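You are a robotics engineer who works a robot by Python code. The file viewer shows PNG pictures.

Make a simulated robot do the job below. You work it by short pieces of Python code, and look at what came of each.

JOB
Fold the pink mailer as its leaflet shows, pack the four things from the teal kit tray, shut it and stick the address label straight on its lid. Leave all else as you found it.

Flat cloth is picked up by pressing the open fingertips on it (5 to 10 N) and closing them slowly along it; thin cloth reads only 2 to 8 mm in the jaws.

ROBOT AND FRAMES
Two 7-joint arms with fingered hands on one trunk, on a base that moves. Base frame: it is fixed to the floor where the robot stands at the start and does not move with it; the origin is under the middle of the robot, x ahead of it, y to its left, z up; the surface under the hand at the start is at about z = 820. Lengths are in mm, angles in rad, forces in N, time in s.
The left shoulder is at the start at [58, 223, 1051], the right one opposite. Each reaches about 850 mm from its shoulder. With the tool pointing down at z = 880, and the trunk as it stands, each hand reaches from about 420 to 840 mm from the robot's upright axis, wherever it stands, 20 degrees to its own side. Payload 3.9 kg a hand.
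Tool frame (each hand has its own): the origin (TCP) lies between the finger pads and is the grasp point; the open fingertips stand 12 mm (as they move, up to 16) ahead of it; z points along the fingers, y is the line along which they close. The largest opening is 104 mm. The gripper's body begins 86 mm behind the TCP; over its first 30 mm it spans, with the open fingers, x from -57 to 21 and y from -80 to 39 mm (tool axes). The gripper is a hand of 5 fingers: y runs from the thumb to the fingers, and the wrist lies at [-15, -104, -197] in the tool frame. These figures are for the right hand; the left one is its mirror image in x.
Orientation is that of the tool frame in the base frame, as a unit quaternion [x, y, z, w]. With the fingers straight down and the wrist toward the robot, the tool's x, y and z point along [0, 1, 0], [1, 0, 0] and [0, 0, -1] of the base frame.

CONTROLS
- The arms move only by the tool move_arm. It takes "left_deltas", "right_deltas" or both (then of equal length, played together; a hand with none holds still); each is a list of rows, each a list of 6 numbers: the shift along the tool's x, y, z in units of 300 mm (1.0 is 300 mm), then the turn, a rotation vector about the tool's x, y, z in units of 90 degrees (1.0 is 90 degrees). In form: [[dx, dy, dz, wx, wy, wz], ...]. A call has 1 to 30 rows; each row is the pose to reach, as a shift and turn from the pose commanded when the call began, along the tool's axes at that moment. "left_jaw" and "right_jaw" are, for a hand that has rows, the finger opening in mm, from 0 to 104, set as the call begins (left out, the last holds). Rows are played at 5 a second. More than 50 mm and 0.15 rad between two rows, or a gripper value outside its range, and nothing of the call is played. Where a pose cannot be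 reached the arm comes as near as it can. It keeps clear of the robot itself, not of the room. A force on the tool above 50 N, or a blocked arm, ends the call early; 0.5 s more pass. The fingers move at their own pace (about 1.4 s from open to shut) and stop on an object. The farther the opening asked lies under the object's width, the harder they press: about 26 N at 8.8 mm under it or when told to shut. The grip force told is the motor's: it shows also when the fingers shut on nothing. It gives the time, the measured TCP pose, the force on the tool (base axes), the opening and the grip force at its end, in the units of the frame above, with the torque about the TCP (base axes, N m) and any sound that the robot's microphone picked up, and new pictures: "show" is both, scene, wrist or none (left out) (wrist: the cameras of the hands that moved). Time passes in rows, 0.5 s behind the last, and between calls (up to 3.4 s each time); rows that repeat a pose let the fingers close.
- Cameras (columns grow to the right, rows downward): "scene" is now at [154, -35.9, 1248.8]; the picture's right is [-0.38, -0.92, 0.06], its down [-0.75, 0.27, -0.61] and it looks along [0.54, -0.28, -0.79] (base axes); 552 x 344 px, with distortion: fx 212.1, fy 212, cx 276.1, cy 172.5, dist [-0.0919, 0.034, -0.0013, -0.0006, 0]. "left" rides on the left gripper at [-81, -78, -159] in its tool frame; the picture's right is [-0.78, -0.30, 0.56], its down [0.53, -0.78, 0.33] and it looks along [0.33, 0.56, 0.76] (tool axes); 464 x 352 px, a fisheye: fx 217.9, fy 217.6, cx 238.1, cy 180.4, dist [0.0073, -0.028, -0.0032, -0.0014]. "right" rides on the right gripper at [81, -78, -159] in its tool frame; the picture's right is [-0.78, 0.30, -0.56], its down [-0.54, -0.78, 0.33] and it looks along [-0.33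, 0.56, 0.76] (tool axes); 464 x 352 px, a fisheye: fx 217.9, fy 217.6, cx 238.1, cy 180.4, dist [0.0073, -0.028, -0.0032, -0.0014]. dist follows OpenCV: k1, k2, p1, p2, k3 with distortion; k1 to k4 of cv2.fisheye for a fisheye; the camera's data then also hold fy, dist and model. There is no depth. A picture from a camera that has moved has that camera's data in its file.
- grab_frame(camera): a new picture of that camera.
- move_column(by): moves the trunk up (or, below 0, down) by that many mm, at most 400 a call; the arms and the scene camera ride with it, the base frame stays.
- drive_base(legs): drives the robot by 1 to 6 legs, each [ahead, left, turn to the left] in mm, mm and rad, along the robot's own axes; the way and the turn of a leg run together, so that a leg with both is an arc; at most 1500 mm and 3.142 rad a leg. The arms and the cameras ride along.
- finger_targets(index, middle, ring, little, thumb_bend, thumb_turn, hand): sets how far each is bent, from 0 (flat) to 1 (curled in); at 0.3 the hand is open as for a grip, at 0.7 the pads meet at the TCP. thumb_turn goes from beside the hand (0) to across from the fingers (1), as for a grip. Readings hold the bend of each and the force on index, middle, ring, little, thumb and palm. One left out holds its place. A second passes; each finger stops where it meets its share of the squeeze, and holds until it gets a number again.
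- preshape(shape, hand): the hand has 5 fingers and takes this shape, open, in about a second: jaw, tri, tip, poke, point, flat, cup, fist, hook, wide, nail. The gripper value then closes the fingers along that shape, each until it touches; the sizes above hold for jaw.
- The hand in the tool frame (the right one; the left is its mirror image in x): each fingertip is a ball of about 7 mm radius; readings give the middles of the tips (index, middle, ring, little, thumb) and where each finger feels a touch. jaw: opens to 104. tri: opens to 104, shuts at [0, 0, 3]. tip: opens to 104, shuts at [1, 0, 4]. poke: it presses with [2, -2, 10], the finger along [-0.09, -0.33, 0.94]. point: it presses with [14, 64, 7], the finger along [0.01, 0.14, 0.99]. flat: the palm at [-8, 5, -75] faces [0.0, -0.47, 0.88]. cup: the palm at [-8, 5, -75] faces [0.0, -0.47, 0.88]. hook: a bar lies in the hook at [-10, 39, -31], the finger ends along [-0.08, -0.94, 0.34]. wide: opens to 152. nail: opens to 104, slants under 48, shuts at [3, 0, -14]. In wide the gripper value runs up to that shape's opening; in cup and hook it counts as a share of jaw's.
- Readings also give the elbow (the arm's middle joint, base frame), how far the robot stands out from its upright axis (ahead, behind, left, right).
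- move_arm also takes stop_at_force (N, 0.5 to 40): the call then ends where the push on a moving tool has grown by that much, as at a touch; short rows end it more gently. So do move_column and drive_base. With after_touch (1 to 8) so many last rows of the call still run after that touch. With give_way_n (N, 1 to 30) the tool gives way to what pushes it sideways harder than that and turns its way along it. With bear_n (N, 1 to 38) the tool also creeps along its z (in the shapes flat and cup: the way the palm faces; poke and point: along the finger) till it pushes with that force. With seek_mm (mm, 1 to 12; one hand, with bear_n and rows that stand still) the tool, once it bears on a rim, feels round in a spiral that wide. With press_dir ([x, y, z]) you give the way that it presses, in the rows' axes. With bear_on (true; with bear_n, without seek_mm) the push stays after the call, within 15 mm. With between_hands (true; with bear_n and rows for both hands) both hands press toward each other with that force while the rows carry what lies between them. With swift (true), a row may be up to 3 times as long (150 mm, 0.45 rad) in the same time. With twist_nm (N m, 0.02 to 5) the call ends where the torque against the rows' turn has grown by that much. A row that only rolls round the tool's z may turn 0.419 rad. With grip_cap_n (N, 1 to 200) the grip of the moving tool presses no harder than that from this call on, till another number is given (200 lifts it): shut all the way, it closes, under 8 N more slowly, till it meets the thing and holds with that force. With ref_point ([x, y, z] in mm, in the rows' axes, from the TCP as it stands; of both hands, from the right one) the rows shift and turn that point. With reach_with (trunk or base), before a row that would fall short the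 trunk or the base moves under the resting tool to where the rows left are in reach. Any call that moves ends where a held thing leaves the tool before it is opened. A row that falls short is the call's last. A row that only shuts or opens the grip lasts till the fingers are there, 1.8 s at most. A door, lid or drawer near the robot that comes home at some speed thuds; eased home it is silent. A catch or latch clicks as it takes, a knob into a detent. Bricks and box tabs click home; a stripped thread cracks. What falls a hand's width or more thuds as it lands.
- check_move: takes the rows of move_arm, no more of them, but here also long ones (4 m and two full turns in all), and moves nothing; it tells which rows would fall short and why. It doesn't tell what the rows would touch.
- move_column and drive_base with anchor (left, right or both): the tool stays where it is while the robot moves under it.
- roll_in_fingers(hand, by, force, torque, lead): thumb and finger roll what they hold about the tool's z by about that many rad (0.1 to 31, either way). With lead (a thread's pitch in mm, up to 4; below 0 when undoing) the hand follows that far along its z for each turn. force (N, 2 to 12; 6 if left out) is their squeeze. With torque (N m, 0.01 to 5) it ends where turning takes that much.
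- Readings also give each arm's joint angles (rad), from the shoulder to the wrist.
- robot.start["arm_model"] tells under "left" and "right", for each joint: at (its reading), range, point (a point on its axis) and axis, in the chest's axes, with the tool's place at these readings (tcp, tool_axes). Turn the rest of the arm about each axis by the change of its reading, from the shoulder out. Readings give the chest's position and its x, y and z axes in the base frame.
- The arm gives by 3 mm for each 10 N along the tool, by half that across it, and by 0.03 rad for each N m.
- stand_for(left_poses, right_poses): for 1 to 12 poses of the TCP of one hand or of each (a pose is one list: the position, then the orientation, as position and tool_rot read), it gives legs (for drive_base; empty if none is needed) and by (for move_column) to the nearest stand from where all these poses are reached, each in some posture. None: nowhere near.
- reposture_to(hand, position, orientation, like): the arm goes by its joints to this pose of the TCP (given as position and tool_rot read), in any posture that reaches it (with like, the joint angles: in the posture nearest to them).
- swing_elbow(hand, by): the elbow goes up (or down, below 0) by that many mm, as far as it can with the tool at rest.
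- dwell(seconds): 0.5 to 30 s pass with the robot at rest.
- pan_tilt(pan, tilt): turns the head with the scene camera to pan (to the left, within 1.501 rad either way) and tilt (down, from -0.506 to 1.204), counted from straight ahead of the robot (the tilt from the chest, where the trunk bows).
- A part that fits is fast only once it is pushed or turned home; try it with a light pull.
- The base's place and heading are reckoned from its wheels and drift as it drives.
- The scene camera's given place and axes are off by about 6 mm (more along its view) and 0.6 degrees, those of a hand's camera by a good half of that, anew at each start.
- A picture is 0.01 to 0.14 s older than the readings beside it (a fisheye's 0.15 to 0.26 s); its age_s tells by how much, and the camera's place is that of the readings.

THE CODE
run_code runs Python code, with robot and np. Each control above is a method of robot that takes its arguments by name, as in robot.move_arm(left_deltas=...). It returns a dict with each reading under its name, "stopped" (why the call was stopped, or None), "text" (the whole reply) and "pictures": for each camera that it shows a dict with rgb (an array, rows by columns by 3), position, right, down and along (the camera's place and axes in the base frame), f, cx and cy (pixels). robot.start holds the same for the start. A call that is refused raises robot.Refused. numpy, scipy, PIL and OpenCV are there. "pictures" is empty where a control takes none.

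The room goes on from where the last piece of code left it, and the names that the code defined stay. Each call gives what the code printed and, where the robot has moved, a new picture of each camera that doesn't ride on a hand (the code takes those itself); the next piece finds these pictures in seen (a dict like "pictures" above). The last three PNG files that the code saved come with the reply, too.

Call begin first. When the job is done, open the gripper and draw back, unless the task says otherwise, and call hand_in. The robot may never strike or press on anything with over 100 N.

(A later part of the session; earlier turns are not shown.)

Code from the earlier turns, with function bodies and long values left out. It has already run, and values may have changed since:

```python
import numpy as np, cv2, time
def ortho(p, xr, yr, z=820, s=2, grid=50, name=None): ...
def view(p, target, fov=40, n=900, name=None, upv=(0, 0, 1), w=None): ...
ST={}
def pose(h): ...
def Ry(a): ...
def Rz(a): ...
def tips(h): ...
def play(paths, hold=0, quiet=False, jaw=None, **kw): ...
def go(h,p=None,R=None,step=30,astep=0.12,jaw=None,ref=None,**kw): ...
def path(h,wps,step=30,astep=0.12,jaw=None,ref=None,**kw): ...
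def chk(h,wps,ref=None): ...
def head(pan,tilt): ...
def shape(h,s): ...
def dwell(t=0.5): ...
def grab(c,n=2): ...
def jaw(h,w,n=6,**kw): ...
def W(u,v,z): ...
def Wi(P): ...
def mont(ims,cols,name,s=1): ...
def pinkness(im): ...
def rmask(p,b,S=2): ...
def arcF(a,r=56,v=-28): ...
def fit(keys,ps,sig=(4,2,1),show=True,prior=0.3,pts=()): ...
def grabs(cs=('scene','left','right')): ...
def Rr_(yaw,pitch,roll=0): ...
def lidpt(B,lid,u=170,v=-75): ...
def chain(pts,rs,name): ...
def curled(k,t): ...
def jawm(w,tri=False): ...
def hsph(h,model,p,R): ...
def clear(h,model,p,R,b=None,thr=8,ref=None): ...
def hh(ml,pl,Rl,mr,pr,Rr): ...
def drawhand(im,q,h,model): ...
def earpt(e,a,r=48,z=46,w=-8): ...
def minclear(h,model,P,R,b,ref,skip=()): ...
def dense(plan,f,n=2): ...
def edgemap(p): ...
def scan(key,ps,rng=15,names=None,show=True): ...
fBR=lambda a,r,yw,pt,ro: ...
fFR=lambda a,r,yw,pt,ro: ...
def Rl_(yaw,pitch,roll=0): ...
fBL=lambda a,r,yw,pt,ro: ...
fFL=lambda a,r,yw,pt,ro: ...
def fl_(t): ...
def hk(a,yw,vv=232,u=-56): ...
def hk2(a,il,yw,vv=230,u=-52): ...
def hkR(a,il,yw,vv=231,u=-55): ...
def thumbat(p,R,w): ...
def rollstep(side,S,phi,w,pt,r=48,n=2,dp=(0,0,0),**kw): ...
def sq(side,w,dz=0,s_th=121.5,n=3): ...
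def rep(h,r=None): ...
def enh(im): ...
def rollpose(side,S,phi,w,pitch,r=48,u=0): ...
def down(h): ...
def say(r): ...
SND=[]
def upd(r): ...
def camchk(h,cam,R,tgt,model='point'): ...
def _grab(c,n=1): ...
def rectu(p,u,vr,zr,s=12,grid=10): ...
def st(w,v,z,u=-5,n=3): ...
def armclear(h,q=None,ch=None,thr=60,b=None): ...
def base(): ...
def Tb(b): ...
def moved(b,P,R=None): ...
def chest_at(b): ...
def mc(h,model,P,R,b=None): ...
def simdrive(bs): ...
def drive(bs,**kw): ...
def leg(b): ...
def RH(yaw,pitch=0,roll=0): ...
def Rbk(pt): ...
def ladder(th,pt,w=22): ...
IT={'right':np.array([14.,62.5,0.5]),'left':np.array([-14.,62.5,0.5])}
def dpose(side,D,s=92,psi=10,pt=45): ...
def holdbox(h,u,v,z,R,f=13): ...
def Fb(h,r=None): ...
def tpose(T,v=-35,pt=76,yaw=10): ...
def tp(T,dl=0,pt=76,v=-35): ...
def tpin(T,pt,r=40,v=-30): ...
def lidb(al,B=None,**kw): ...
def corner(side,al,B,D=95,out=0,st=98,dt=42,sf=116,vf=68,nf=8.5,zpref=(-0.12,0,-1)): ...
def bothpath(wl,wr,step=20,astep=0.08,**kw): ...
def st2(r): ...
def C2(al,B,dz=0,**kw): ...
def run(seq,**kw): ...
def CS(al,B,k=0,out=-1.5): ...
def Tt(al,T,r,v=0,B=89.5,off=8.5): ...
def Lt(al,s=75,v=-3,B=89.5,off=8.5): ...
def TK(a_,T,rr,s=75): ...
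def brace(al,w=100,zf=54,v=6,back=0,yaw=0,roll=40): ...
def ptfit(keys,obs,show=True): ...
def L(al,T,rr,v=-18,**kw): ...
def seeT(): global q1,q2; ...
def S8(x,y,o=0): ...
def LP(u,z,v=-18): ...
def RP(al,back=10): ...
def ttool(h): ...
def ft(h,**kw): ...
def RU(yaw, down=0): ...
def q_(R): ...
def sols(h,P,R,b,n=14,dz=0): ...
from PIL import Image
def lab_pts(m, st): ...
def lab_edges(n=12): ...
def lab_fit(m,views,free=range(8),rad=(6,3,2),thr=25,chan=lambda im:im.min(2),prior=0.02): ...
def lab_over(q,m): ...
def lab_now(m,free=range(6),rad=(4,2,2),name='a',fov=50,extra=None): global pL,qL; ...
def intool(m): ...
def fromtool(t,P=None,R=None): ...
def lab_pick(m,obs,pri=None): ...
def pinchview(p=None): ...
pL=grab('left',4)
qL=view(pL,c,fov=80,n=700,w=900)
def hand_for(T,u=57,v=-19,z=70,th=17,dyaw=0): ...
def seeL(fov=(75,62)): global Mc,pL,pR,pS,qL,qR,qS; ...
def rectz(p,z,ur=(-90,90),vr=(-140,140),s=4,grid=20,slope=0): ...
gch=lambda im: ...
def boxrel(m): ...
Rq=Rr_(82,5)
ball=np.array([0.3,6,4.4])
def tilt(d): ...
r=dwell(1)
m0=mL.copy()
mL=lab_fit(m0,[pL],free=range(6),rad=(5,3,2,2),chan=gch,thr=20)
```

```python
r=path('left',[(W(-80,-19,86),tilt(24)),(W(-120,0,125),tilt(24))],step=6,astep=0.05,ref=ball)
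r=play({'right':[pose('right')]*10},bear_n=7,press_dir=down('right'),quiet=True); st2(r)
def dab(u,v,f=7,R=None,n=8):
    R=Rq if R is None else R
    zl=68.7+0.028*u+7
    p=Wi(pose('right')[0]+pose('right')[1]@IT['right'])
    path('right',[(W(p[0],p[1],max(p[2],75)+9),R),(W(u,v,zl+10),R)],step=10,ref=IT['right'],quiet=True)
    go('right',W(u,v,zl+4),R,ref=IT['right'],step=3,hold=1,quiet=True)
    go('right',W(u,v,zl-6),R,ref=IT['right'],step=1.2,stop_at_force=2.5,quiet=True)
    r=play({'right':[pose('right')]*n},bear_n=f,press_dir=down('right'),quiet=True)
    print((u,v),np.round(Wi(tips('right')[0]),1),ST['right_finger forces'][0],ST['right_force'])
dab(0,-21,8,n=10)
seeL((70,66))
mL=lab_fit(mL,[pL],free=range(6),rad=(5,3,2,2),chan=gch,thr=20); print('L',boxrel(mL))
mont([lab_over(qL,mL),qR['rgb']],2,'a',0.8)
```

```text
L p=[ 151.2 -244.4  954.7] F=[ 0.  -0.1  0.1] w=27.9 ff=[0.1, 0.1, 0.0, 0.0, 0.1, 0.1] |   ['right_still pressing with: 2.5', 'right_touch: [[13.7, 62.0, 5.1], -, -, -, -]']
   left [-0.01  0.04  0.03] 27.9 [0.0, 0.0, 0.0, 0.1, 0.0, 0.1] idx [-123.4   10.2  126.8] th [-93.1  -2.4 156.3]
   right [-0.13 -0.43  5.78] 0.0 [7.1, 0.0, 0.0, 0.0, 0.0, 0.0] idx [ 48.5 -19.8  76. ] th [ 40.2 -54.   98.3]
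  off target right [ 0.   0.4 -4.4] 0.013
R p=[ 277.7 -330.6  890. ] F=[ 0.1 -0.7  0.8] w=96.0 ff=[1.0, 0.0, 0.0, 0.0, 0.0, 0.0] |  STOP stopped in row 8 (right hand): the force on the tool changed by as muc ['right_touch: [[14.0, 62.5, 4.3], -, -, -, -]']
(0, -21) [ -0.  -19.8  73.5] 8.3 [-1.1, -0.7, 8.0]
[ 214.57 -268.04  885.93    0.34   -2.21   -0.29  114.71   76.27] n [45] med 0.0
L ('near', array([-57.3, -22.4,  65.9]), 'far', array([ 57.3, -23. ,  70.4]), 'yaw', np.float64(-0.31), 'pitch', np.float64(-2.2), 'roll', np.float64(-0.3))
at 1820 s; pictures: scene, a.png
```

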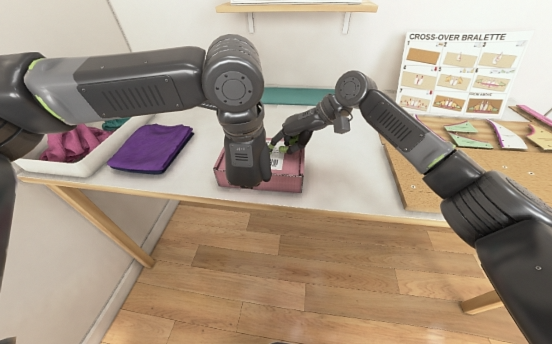

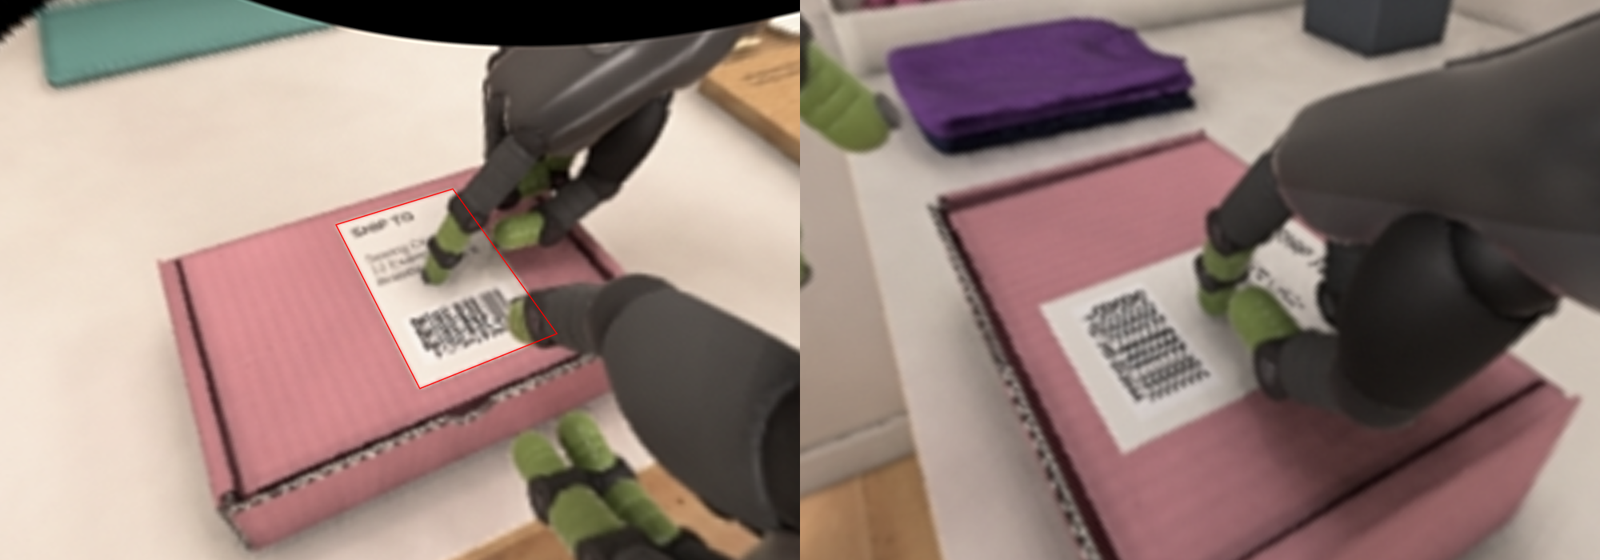

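```python
go('right',W(0,-21,88),Rq,ref=IT['right'],step=5,quiet=True)
Pl=np.array([185,-130,990.]); Rl2=RU(-25,40)
print(chk('left',[(Pl,Rl2)]))
print(chk('right',[(W(46,5,85),Rq),(W(-46,5,85),Rq),(W(-46,-49,85),Rq),(W(46,-49,85),Rq)],ref=IT['right']))
go('left',Pl,Rl2,step=20)
for u,v in [(46,5),(15,5),(-15,5),(-46,5),(-46,-22),(-22,-22)]: dab(u,v,7)
seeL((70,66))
mL=lab_fit(mL,[pL],free=range(6),rad=(5,3,2,2),chan=gch,thr=20); print('L',boxrel(mL))
mont([lab_over(qL,mL),qR['rgb']],2,'a',0.8)
```

```text
off target right [ 0.9 -0.4 -5.5] 0.022
every row is in reach
left fingertips at the last pose, as now bent (base frame): [[187.0, -121.0, 983.0], [180.0, -136.0, 984.0], [132.0, -132.0, 1036.0], [124.0, -140.0, 1041.0], [206.0, -143.0, 1015.0]]
every row is in reach
right fingertips at the last pose, as now bent (base frame): [[318.0, -293.0, 906.0], [332.0, -370.0, 956.0], [346.0, -374.0, 962.0], [358.0, -377.0, 966.0], [309.0, -327.0, 930.0]]
L p=[ 185.5 -128.3  990.2] F=[-0.1  0.4 -0.2] w=28.0 ff=[0.0, 0.1, 0.0, 0.0, 0.0, 0.0] |   
R p=[ 323.9 -302.8  890.1] F=[1.2 0.2 2.8] w=0.0 ff=[2.1, 0.1, 0.0, 0.0, 0.1, 0.0] |  STOP stopped in row 8 (right hand): the force on the tool changed by as muc ['right_touch: [[14.3, 63.4, 5.2], -, -, -, -]']
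  off target right [-2.   1.8 -3. ] 0.012
(46, 5) [44.3  7.  74.7] 6.7 [0.0, -1.3, 6.6]
  off target right [ 2.7 -1.4 -2.9] 0.014
R p=[ 291.9 -305.4  888.6] F=[ 0.6 -0.5  1.7] w=0.2 ff=[1.5, 0.0, 0.1, 0.0, 0.0, 0.0] |  STOP stopped in row 9 (right hand): the force on the tool changed by as muc ['right_touch: [[13.9, 62.7, 5.6], -, -, -, -]']
(15, 5) [14.7  5.4 74.3] 6.6 [-0.7, 0.3, 7.4]
R p=[ 262.4 -302.6  887.9] F=[-1.2 -0.7  1. ] w=96.1 ff=[1.6, 0.0, 0.0, 0.0, 0.0, 0.1] |  STOP stopped in row 9 (right hand): the force on the tool changed by as muc ['right_touch: [[14.1, 63.2, 4.7], -, -, -, -]']
(-15, 5) [-15.2   6.1  73.2] 7.0 [-0.4, -1.1, 7.1]
  off target right [ 0.2  0.1 -4.8] 0.014
R p=[ 231.1 -301.8  887.4] F=[ 0.2 -0.2  1.2] w=0.1 ff=[1.4, 0.1, 0.0, 0.1, 0.1, 0.0] |  STOP stopped in row 9 (right hand): the force on the tool changed by as muc ['right_touch: [[15.0, 63.2, 5.4], -, -, -, -]']
(-46, 5) [-45.5   7.6  71.6] 6.8 [-0.2, 1.0, 6.8]
R p=[ 231.9 -331.2  887.2] F=[-0.2 -0.4  3.2] w=0.3 ff=[2.1, 0.1, 0.0, 0.0, 0.0, 0.1] |  STOP stopped in row 8 (right hand): the force on the tool changed by as muc ['right_touch: [[13.7, 62.3, 5.2], -, -, -, -]']
(-46, -22) [-45.2 -21.   72.4] 6.8 [-0.4, -0.6, 7.0]
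R p=[ 255.6 -331.5  888.3] F=[-0.2 -0.6  2.1] w=95.8 ff=[1.5, 0.0, 0.0, 0.0, 0.0, 0.0] |  STOP stopped in row 7 (right hand): the force on the tool changed by as muc ['right_touch: [[13.9, 62.9, 5.4], -, -, -, -]']
(-22, -22) [-21.7 -21.2  73.6] 6.7 [-0.6, -0.4, 6.5]
[ 214.28 -266.66  887.03    0.22   -1.89   -0.24  114.71   76.27] n [38] med 0.0
L ('near', array([-57.6, -21. ,  67. ]), 'far', array([ 57.1, -21.9,  70.8]), 'yaw', np.float64(-0.43), 'pitch', np.float64(-1.9), 'roll', np.float64(-0.2))
at 1862 s; pictures: scene, a.png
```

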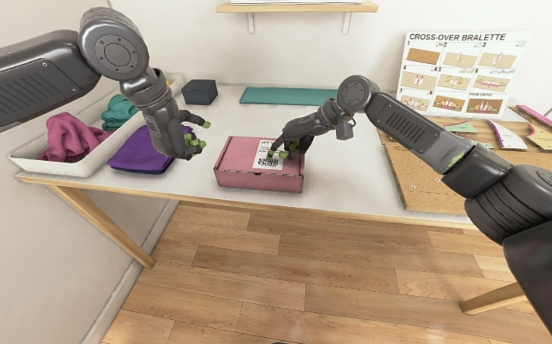

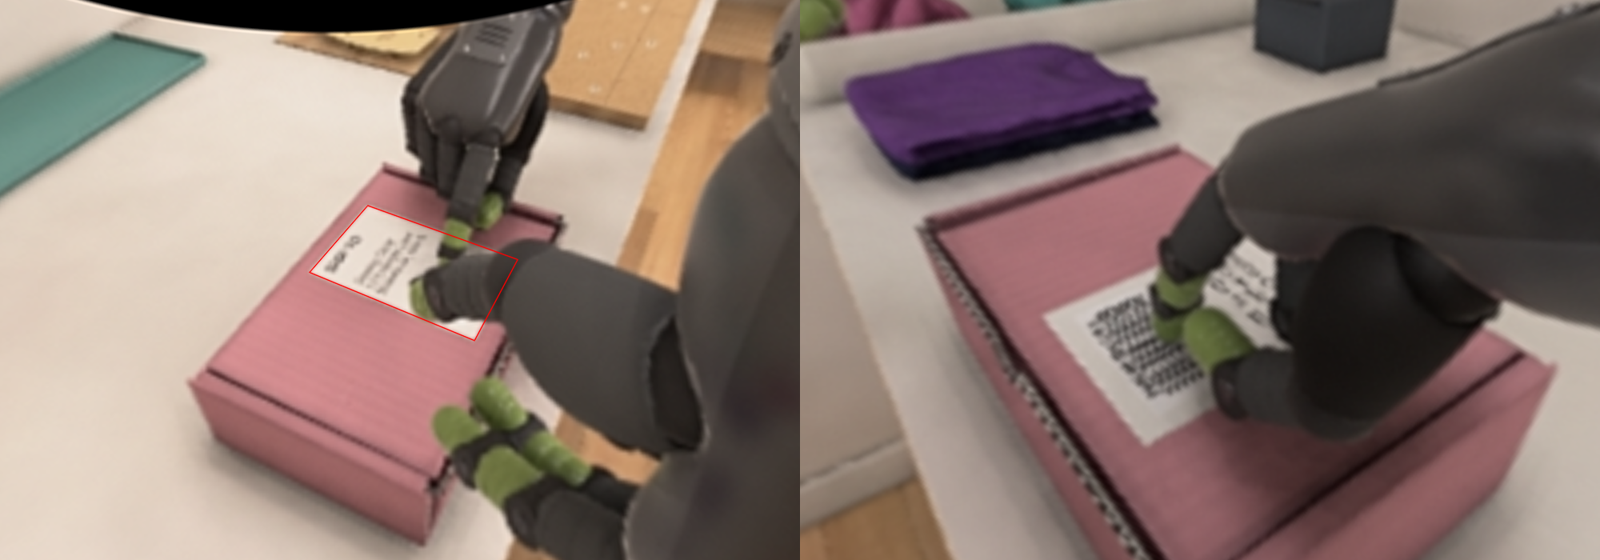

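```python
for u,v in [(-46,-50),(-15,-50),(15,-50),(46,-50),(46,-22),(23,-22),(0,-22)]: dab(u,v,7 if (u,v)!=(0,-22) else 10,n=8 if (u,v)!=(0,-22) else 12)
go('right',W(0,-22,92),Rq,ref=IT['right'],step=5,quiet=True)
go('right',W(70,-110,150),Rr_(80,10),ref=IT['right'],step=20)
dwell(1)
seeL((60,66))
mL=lab_fit(mL,[pL],free=range(6),rad=(5,3,2,2),chan=gch,thr=20); print('L',boxrel(mL))
mR=lab_fit(mL,[pR],free=range(6),rad=(5,3,2,2),chan=gch,thr=20); print('R',boxrel(mR))
mont([qL['rgb'],qR['rgb']],2,'a',0.8)
Image.fromarray(rectz(pR,68.7,s=5,slope=0.03)).save('b.png'); print(SND[-8:])
```

```text
R p=[ 232.6 -360.   886.7] F=[ 0.5 -0.6  2.5] w=0.0 ff=[1.7, 0.0, 0.0, 0.1, 0.1, 0.0] |  STOP stopped in row 8 (right hand): the force on the tool changed by as muc ['right_touch: [[14.4, 63.1, 5.2], -, -, -, -]']
(-46, -50) [-45.5 -50.3  72. ] 6.6 [0.1, -1.1, 7.1]
  off target right [-0.9 -0.3 -4. ] 0.013
R p=[ 262.1 -358.8  888.2] F=[-0.1 -0.2  2.7] w=0.0 ff=[2.0, 0.0, 0.0, 0.1, 0.1, 0.1] |  STOP stopped in row 8 (right hand): the force on the tool changed by as muc ['right_touch: [[13.0, 62.5, 5.8], -, -, -, -]']
(-15, -50) [-17.5 -48.5  71.9] 6.6 [-0.1, -0.8, 6.5]
R p=[ 293.5 -357.6  888.5] F=[-0.5  0.7  1.3] w=0.0 ff=[2.0, 0.1, 0.0, 0.1, 0.0, 0.0] |  STOP stopped in row 7 (right hand): the force on the tool changed by as muc ['right_touch: [[14.2, 62.7, 4.1], -, -, -, -]']
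(15, -50) [ 15.  -49.4  74.2] 7.5 [0.0, -0.3, 7.8]
  off target right [ 0.6  0.3 -4.2] 0.018
R p=[ 323.2 -358.1  891. ] F=[0.3 0.5 1.5] w=0.1 ff=[1.6, 0.1, 0.0, 0.0, 0.0, 0.0] |  STOP stopped in row 8 (right hand): the force on the tool changed by as muc ['right_touch: [[14.1, 62.4, 4.8], -, -, -, -]']
(46, -50) [ 45.2 -49.1  75.8] 7.5 [0.6, -0.5, 8.4]
  off target right [ 1.4  0.8 -4.4] 0.015
R p=[ 323.3 -330.1  890. ] F=[-0.2  0.   3.1] w=96.1 ff=[2.3, 0.0, 0.0, 0.0, 0.1, 0.1] |  STOP stopped in row 8 (right hand): the force on the tool changed by as muc ['right_touch: [[14.3, 61.6, 5.1], -, -, -, -]']
(46, -22) [ 45.9 -23.   75.1] 7.7 [-1.9, -1.3, 7.6]
R p=[ 301.5 -331.8  889.6] F=[-0.3  0.2  1.9] w=0.2 ff=[1.8, 0.1, 0.0, 0.1, 0.1, 0.0] |  STOP stopped in row 8 (right hand): the force on the tool changed by as muc ['right_touch: [[14.3, 62.1, 5.2], -, -, -, -]']
(23, -22) [ 23.9 -22.7  72.9] 6.3 [-0.5, 0.2, 6.2]
R p=[ 277.2 -331.5  889.2] F=[-0.2 -0.4  2.4] w=0.3 ff=[2.1, 0.0, 0.1, 0.0, 0.1, 0.0] |  STOP stopped in row 8 (right hand): the force on the tool changed by as muc ['right_touch: [[13.5, 61.6, 5.7], -, -, -, -]']
  off target right [ 0.6  1.3 -4.6] 0.023
(0, -22) [ -0.2 -20.4  72.2] 10.5 [0.4, -1.6, 10.0]
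  off target right [ 0.2 -0.  -5.5] 0.027
R p=[ 346.4 -415.2  960.9] F=[-0.4  0.  -0.2] w=95.9 ff=[0.0, 0.0, 0.0, 0.0, 0.0, 0.0] |   
[ 214.21 -265.99  888.14   -0.01   -1.41   -0.38  114.71   76.27] n [46] med 0.0
L ('near', array([-57.6, -20.3,  68.1]), 'far', array([ 57. , -21.6,  71. ]), 'yaw', np.float64(-0.66), 'pitch', np.float64(-1.4), 'roll', np.float64(-0.4))
[ 216.79 -266.75  885.38    0.46   -2.02    0.42  114.71   76.27] n [64] med 0.01
R ('near', array([-55.1, -21.1,  65.4]), 'far', array([ 59.6, -21.5,  69.4]), 'yaw', np.float64(-0.19), 'pitch', np.float64(-2.0), 'roll', np.float64(0.4))
[(979.5, 'heard: click, click'), (1060.9, 'heard: click, click')]
at 1912 s; pictures: scene, a.png, b.png
```

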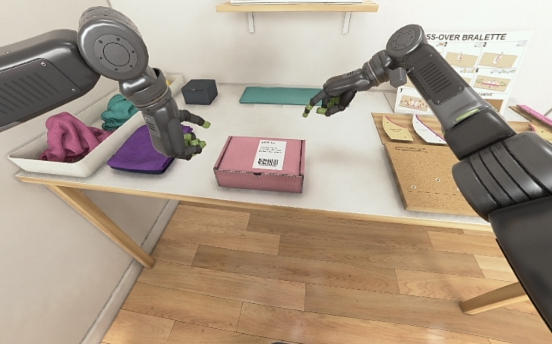

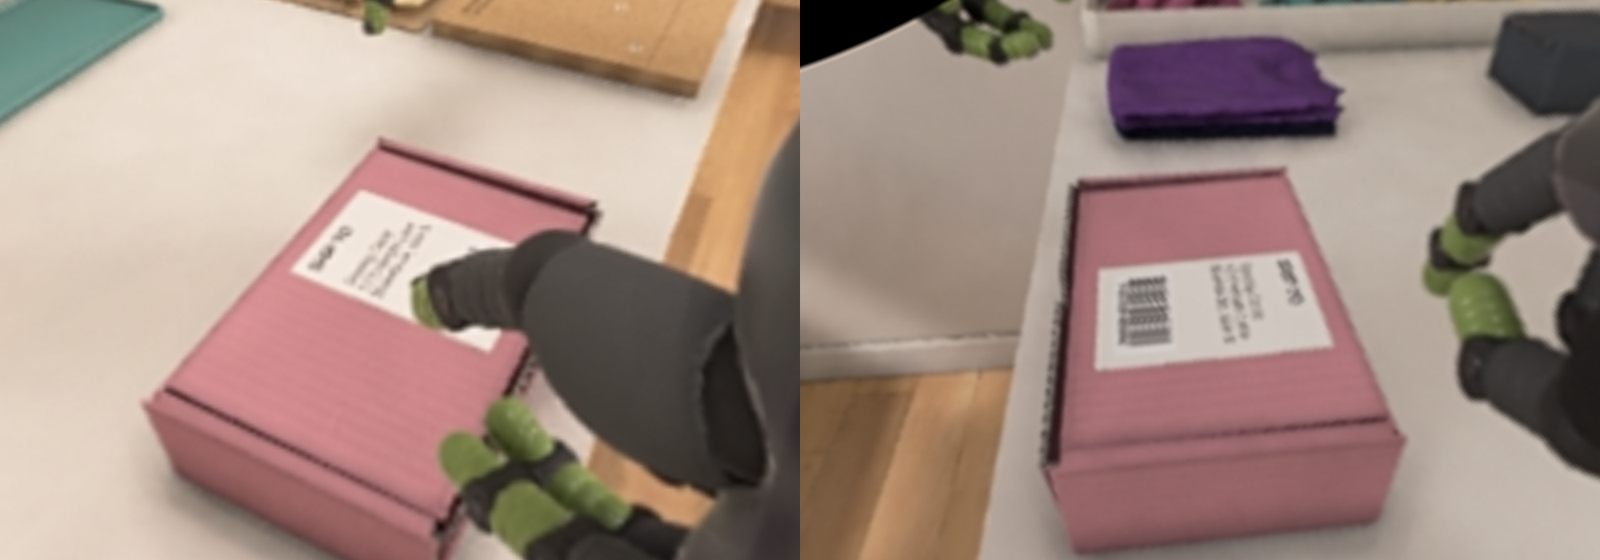

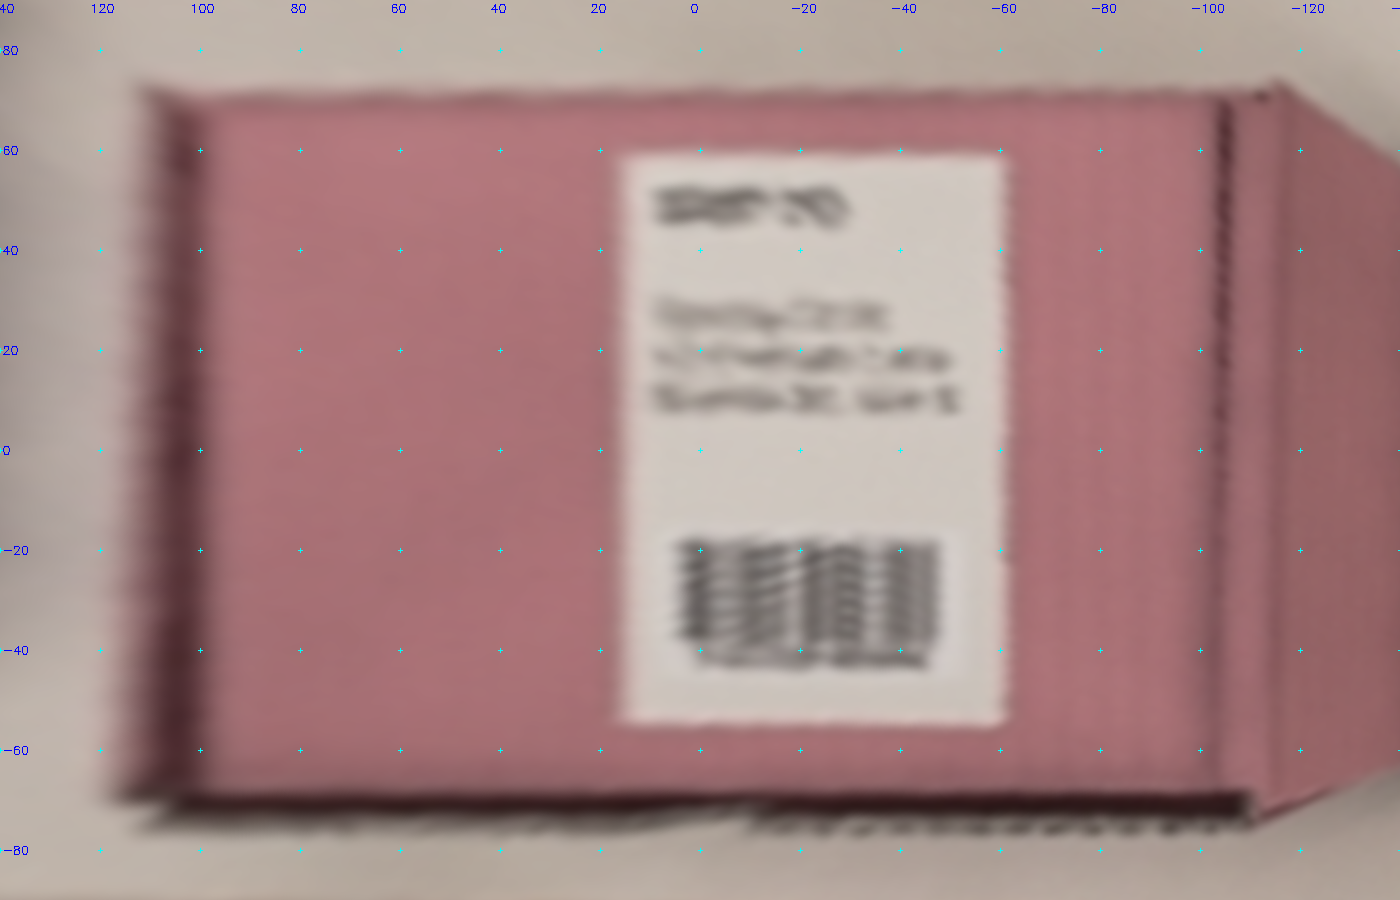

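```python
pR0=pR; pL0=pL
go('right',W(0,-22,100),Rq,ref=IT['right'],step=20,quiet=True)
go('right',W(0,-22,80),Rq,ref=IT['right'],step=4,hold=1,quiet=True)
go('right',W(0,-22,69),Rq,ref=IT['right'],step=0.8,stop_at_force=1.5,quiet=True)
P,R=pose('right'); dv=W(0,1,0)-W(0,0,0)
r=play({'right':[(P,R)]*5},bear_n=2,press_dir=down('right'),quiet=True); print(np.round(Wi(tips('right')[0]),1),ST['right_force'])
P,R=pose('right')
r=play({'right':[(P+dv*min(i*0.6,5),R) for i in range(1,11)]},bear_n=2,press_dir=down('right'),quiet=True); print(np.round(Wi(tips('right')[0]),1),ST['right_force'],ST['right_finger forces'])
go('right',W(0,-17,92),Rq,ref=IT['right'],step=5,quiet=True)
go('right',W(70,-110,150),Rr_(80,10),ref=IT['right'],step=20); dwell(1)
seeL((60,66))
a=rectz(pL0,68.7,s=4,slope=0.03,grid=0); b=rectz(pL,68.7,s=4,slope=0.03,grid=0)
mL2=lab_fit(mL,[pL],free=range(6),rad=(5,3,2,2),chan=gch,thr=20); print('L',boxrel(mL2))
d=np.clip(128+2*(a.astype(int)-b.astype(int)),0,255).astype(np.uint8)
mont([b,d],2,'a',0.7)
```

```text
R p=[ 277.7 -331.2  887.7] F=[0.2 0.4 0.7] w=0.0 ff=[1.1, 0.1, 0.0, 0.0, 0.0, 0.0] |  STOP stopped in row 13 (right hand): the force on the tool changed by as mu ['right_touch: [[14.8, 64.7, 5.3], -, -, -, -]']
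[ -0.1 -21.9  74.9] [0.1, -0.6, 2.6]
[ -1.8 -17.8  74.9] [-1.4, 0.4, 2.2] [2.1, 0.0, 0.0, 0.0, 0.0, 0.1]
R p=[ 345.9 -418.   958.1] F=[-0.2  0.5  0.5] w=0.0 ff=[0.0, 0.0, 0.1, 0.0, 0.0, 0.0] |   
[ 214.22 -266.    888.04   -0.03   -1.48   -0.37  114.71   76.27] n [46] med 0.0
L ('near', array([-57.6, -20.3,  68. ]), 'far', array([ 57.1, -21.7,  71. ]), 'yaw', np.float64(-0.68), 'pitch', np.float64(-1.5), 'roll', np.float64(-0.4))
at 1926 s; pictures: scene, a.png
```

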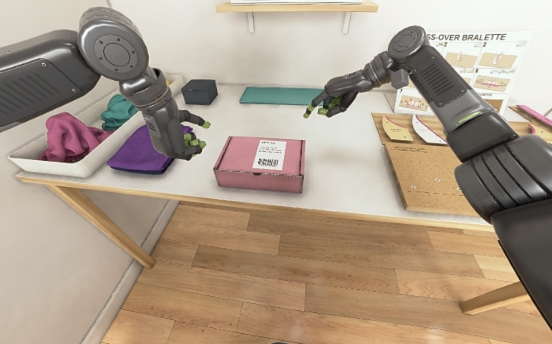

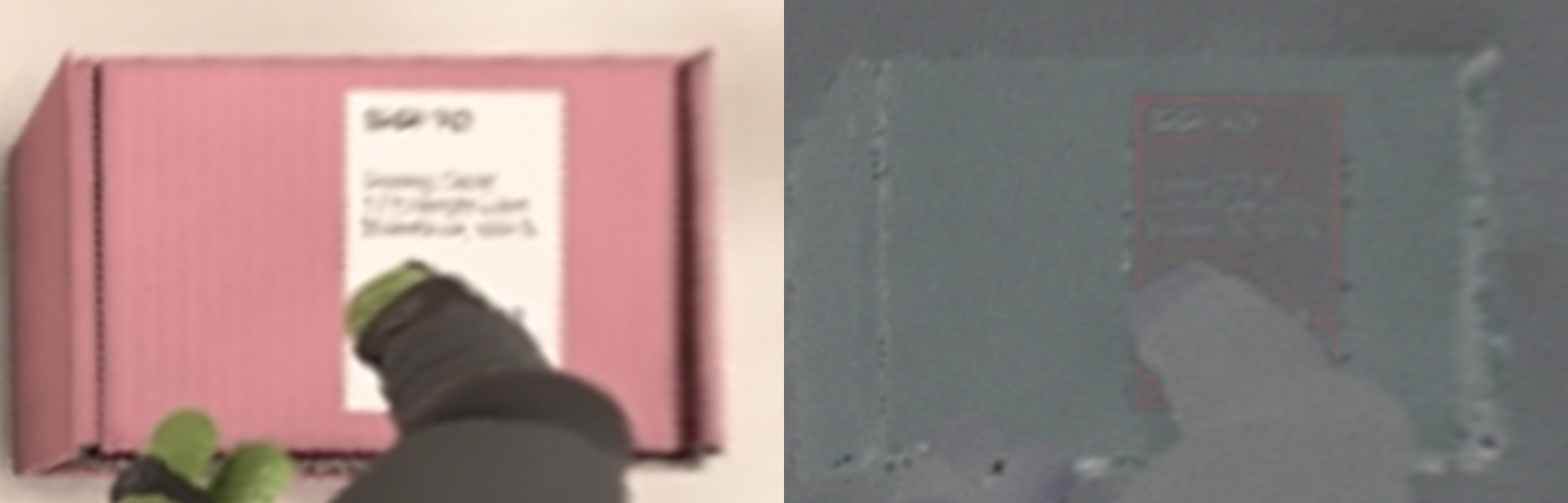

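```python
pL0=pL
go('right',W(0,-30,100),Rq,ref=IT['right'],step=20,quiet=True)
go('right',W(0,-30,80),Rq,ref=IT['right'],step=4,hold=1,quiet=True)
go('right',W(0,-30,69),Rq,ref=IT['right'],step=0.8,stop_at_force=1.5,quiet=True)
P,R=pose('right')
r=play({'right':[(P,R)]*5},bear_n=2.5,press_dir=down('right'),quiet=True); print(np.round(Wi(tips('right')[0]),1),ST['right_force'])
for k in range(2):
    P,R=pose('right')
    r=play({'right':[(P+dv*min(i*0.8,7),R) for i in range(1,13)]},bear_n=2.5,press_dir=down('right'),quiet=True); print(np.round(Wi(tips('right')[0]),1),ST['right_force'],ST['right_mean force'],ST['right_finger forces'],ST['right_touch'])
p=Wi(tips('right')[0])
go('right',W(p[0],p[1],92),Rq,ref=IT['right'],step=5,quiet=True)
go('right',W(70,-110,150),Rr_(80,10),ref=IT['right'],step=20); dwell(1)
seeL((60,66))
a=rectz(pL0,68.7,s=4,slope=0.03,grid=0); b=rectz(pL,68.7,s=4,slope=0.03,grid=0)
mL2=lab_fit(mL,[pL],free=range(6),rad=(8,5,3,2,2),chan=gch,thr=20); print('L',boxrel(mL2))
d=np.clip(128+2*(a.astype(int)-b.astype(int)),0,255).astype(np.uint8)
mont([b,d],2,'a',0.7)
```

```text
R p=[ 277.9 -339.8  889. ] F=[0.9 0.3 1.9] w=0.0 ff=[1.3, 0.0, 0.1, 0.1, 0.1, 0.1] |  STOP stopped in row 12 (right hand): the force on the tool changed by as mu ['right_touch: [[14.3, 63.0, 5.2], -, -, -, -]']
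[ -2.1 -29.6  74.8] [-0.2, 0.4, 2.8]
[ -0.2 -23.2  74.7] [-0.5, -1.1, 0.9] [-0.21, -1.3, 1.74] [2.0, 0.0, 0.0, 0.0, 0.0, 0.0] [[12.5, 62.4, 4.9], None, None, None, None]
[ -0.3 -16.6  74. ] [-0.2, -0.4, 2.5] [-0.04, -0.6, 1.88] [2.8, 0.1, 0.1, 0.0, 0.1, 0.0] [[13.3, 63.3, 4.8], None, None, None, None]
R p=[ 345.6 -418.2  960.7] F=[-0.4  0.7 -0.2] w=0.0 ff=[0.0, 0.0, 0.0, 0.0, 0.1, 0.0] |   
[ 214.39 -266.4   887.59    0.09   -1.62   -0.49  114.71   76.27] n [46] med 0.0
L ('near', array([-57.4, -20.8,  67.6]), 'far', array([ 57.2, -21.9,  70.8]), 'yaw', np.float64(-0.56), 'pitch', np.float64(-1.6), 'roll', np.float64(-0.5))
at 1943 s; pictures: scene, a.png
```

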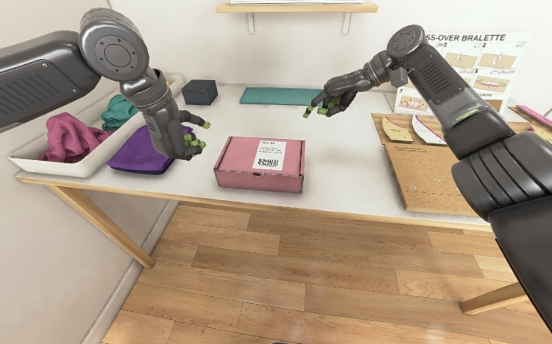

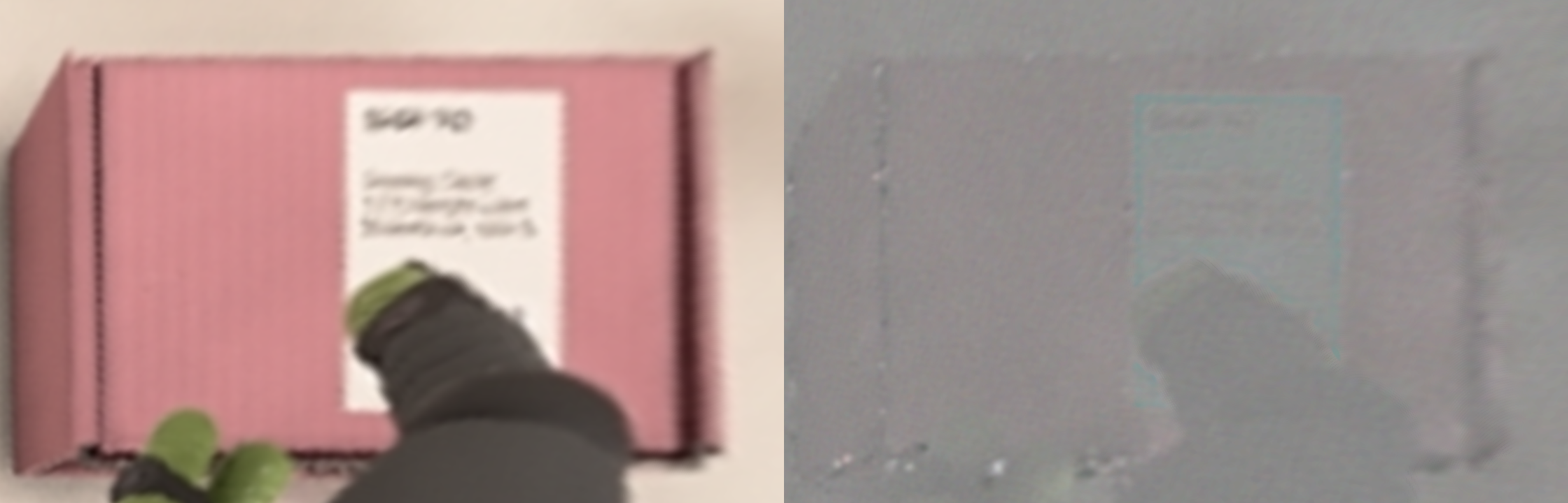

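```python
wl=[(np.array([200,-90,1040.]),RU(-15,30))]; wr=[(np.array([230,-520,1030.]),RH(40,20))]
print(chk('left',wl)); print(chk('right',wr))
r=bothpath(wl,wr,step=25)
shape('left','jaw'); shape('right','jaw')
jaw('left',104,6,grip_cap_n=200); jaw('right',104,6,grip_cap_n=200)
r=drive([(-450,-330,0)])
head(0.05,0.5)
dwell(10)
ps=grab('scene',4); p0=robot.start['pictures']['scene']
print(pose('left')[0],pose('right')[0],ST['left_width'],ST['right_width'],SND[-3:])
o0=ortho(p0,(130,870),(-900,500),820,1,100); o1=ortho(ps,(130,870),(-900,500),820,1,100)
g=lambda o: o['rgb'] if isinstance(o,dict) else o
mont([g(o0),g(o1)],1,'a',1)
Image.fromarray(view(ps,W(0,0,50),fov=28,n=700,w=1000)['rgb']).save('b.png')
```

```text
every row is in reach
left fingertips at the last pose, as now bent (base frame): [[201.0, -83.0, 1032.0], [198.0, -99.0, 1033.0], [141.0, -101.0, 1077.0], [134.0, -110.0, 1080.0], [219.0, -100.0, 1068.0]]
every row is in reach
right fingertips at the last pose, as now bent (base frame): [[267.0, -470.0, 1051.0], [217.0, -544.0, 1081.0], [224.0, -558.0, 1085.0], [230.0, -568.0, 1089.0], [234.0, -493.0, 1065.0]]
L p=[ 200.   -89.5 1039.8] F=[-0.5 -0.7  0.1] w=28.0 ff=[0.0, 0.0, 0.0, 0.0, 0.0, 0.1] | R p=[ 230.7 -519.3 1030. ] F=[ 0.8 -0.4  0. ] w=0.0 ff=[0.0, 0.0, 0.0, 0.0, 0.0, 0.0] |   
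base [-448.1   -331.2     -0.001] None
[  81.1  -49.4 1040.5] [ 111.6 -480.8 1028.4] 95.4 102.9 [(979.5, 'heard: click, click'), (1060.9, 'heard: click, click')]
at 1964 s; pictures: scene, a.png, b.png
```

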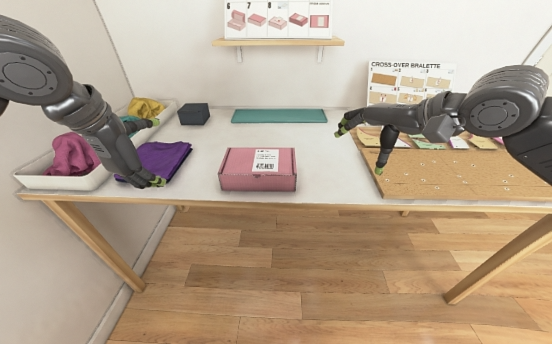

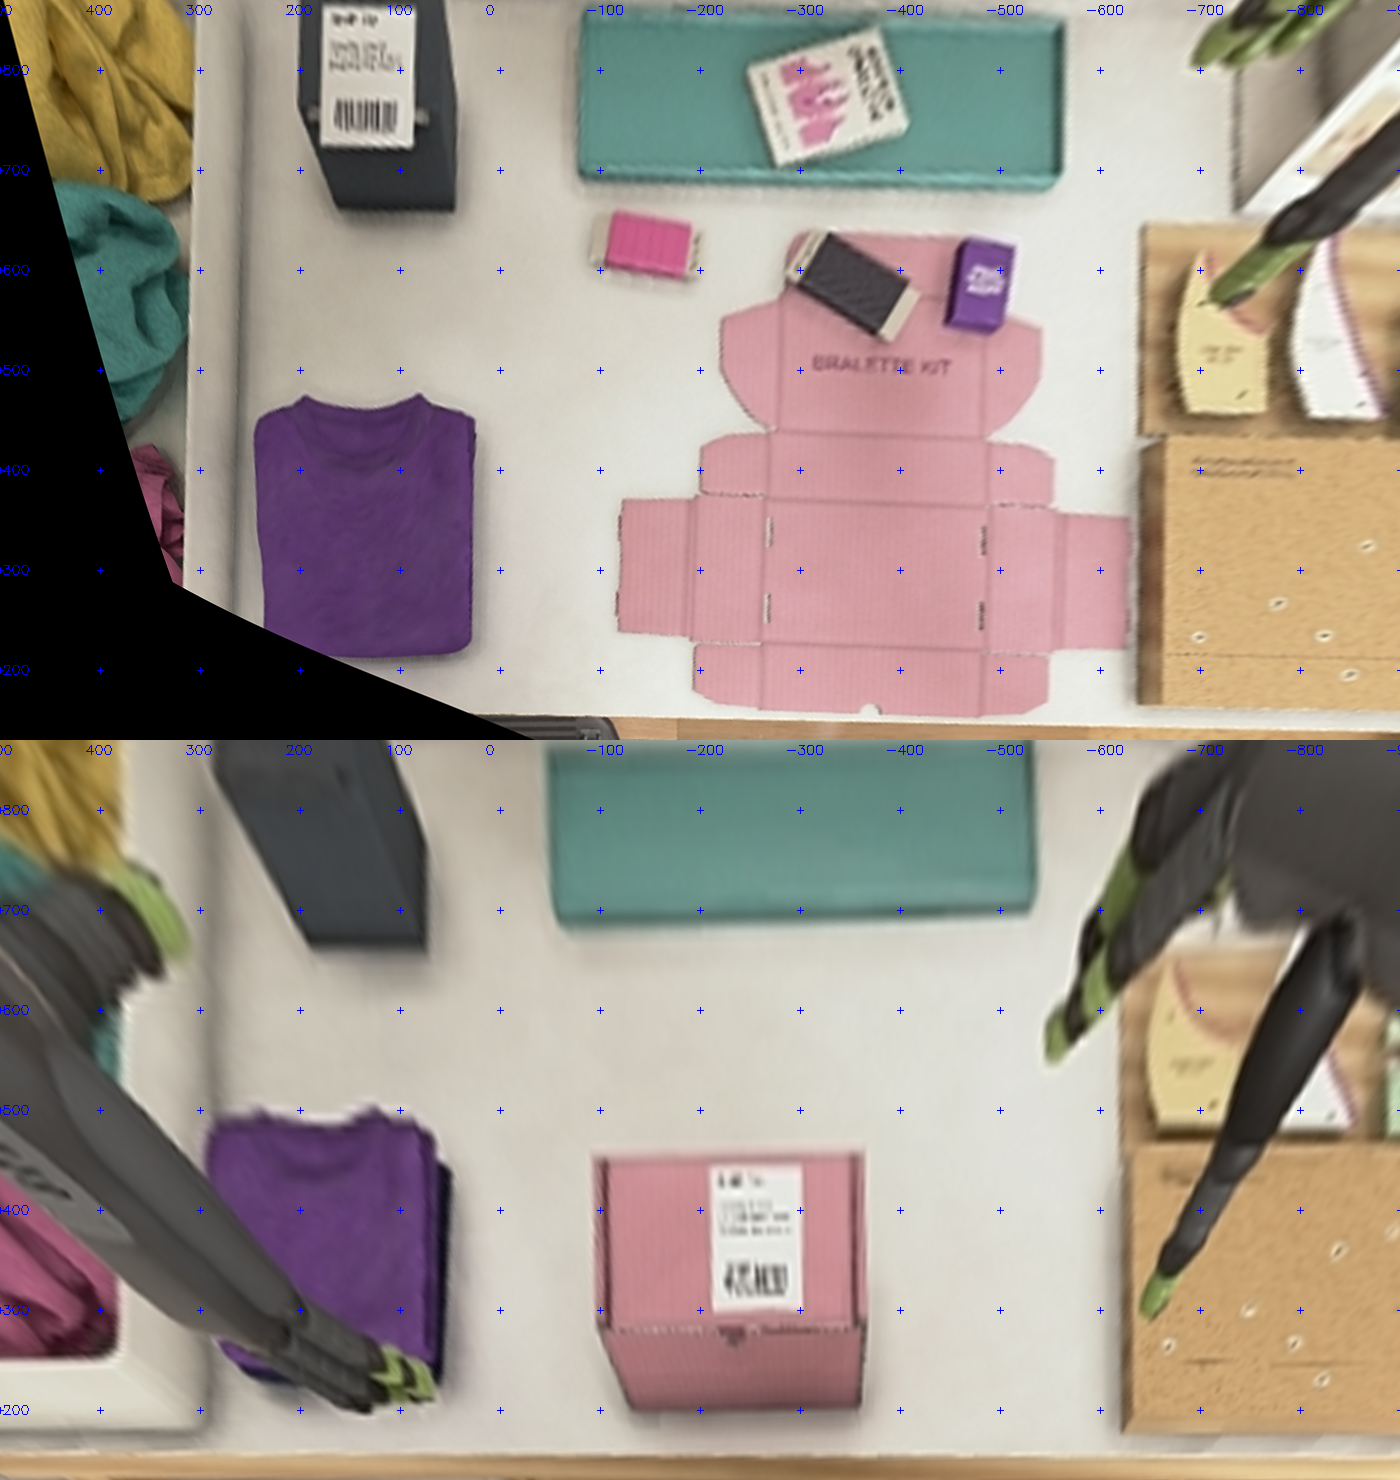

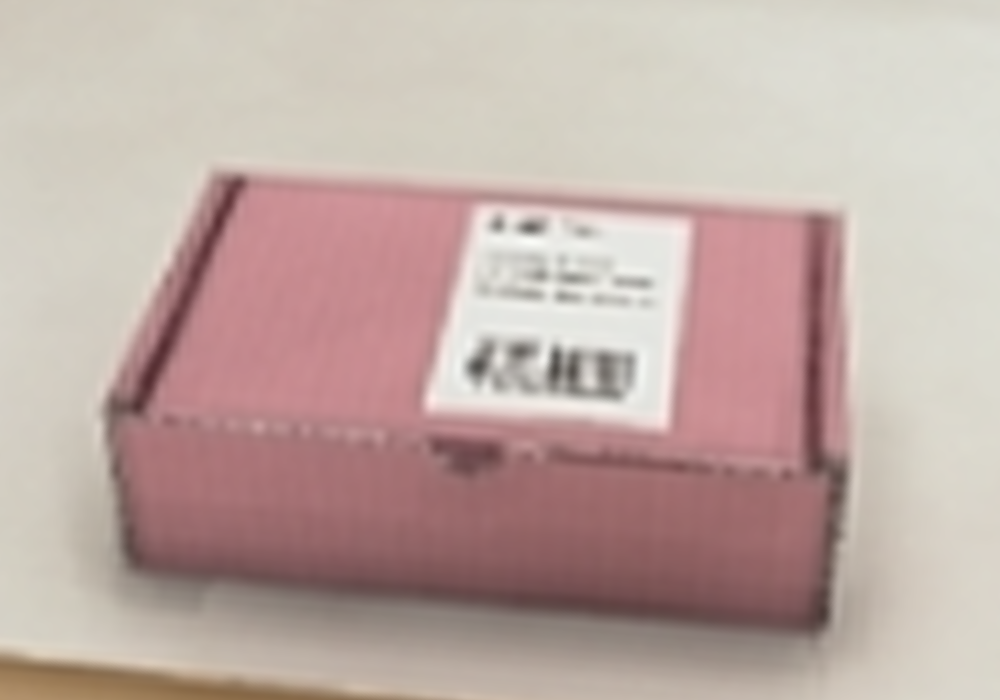

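Request:
hand_in()

```text
Handed in.
```

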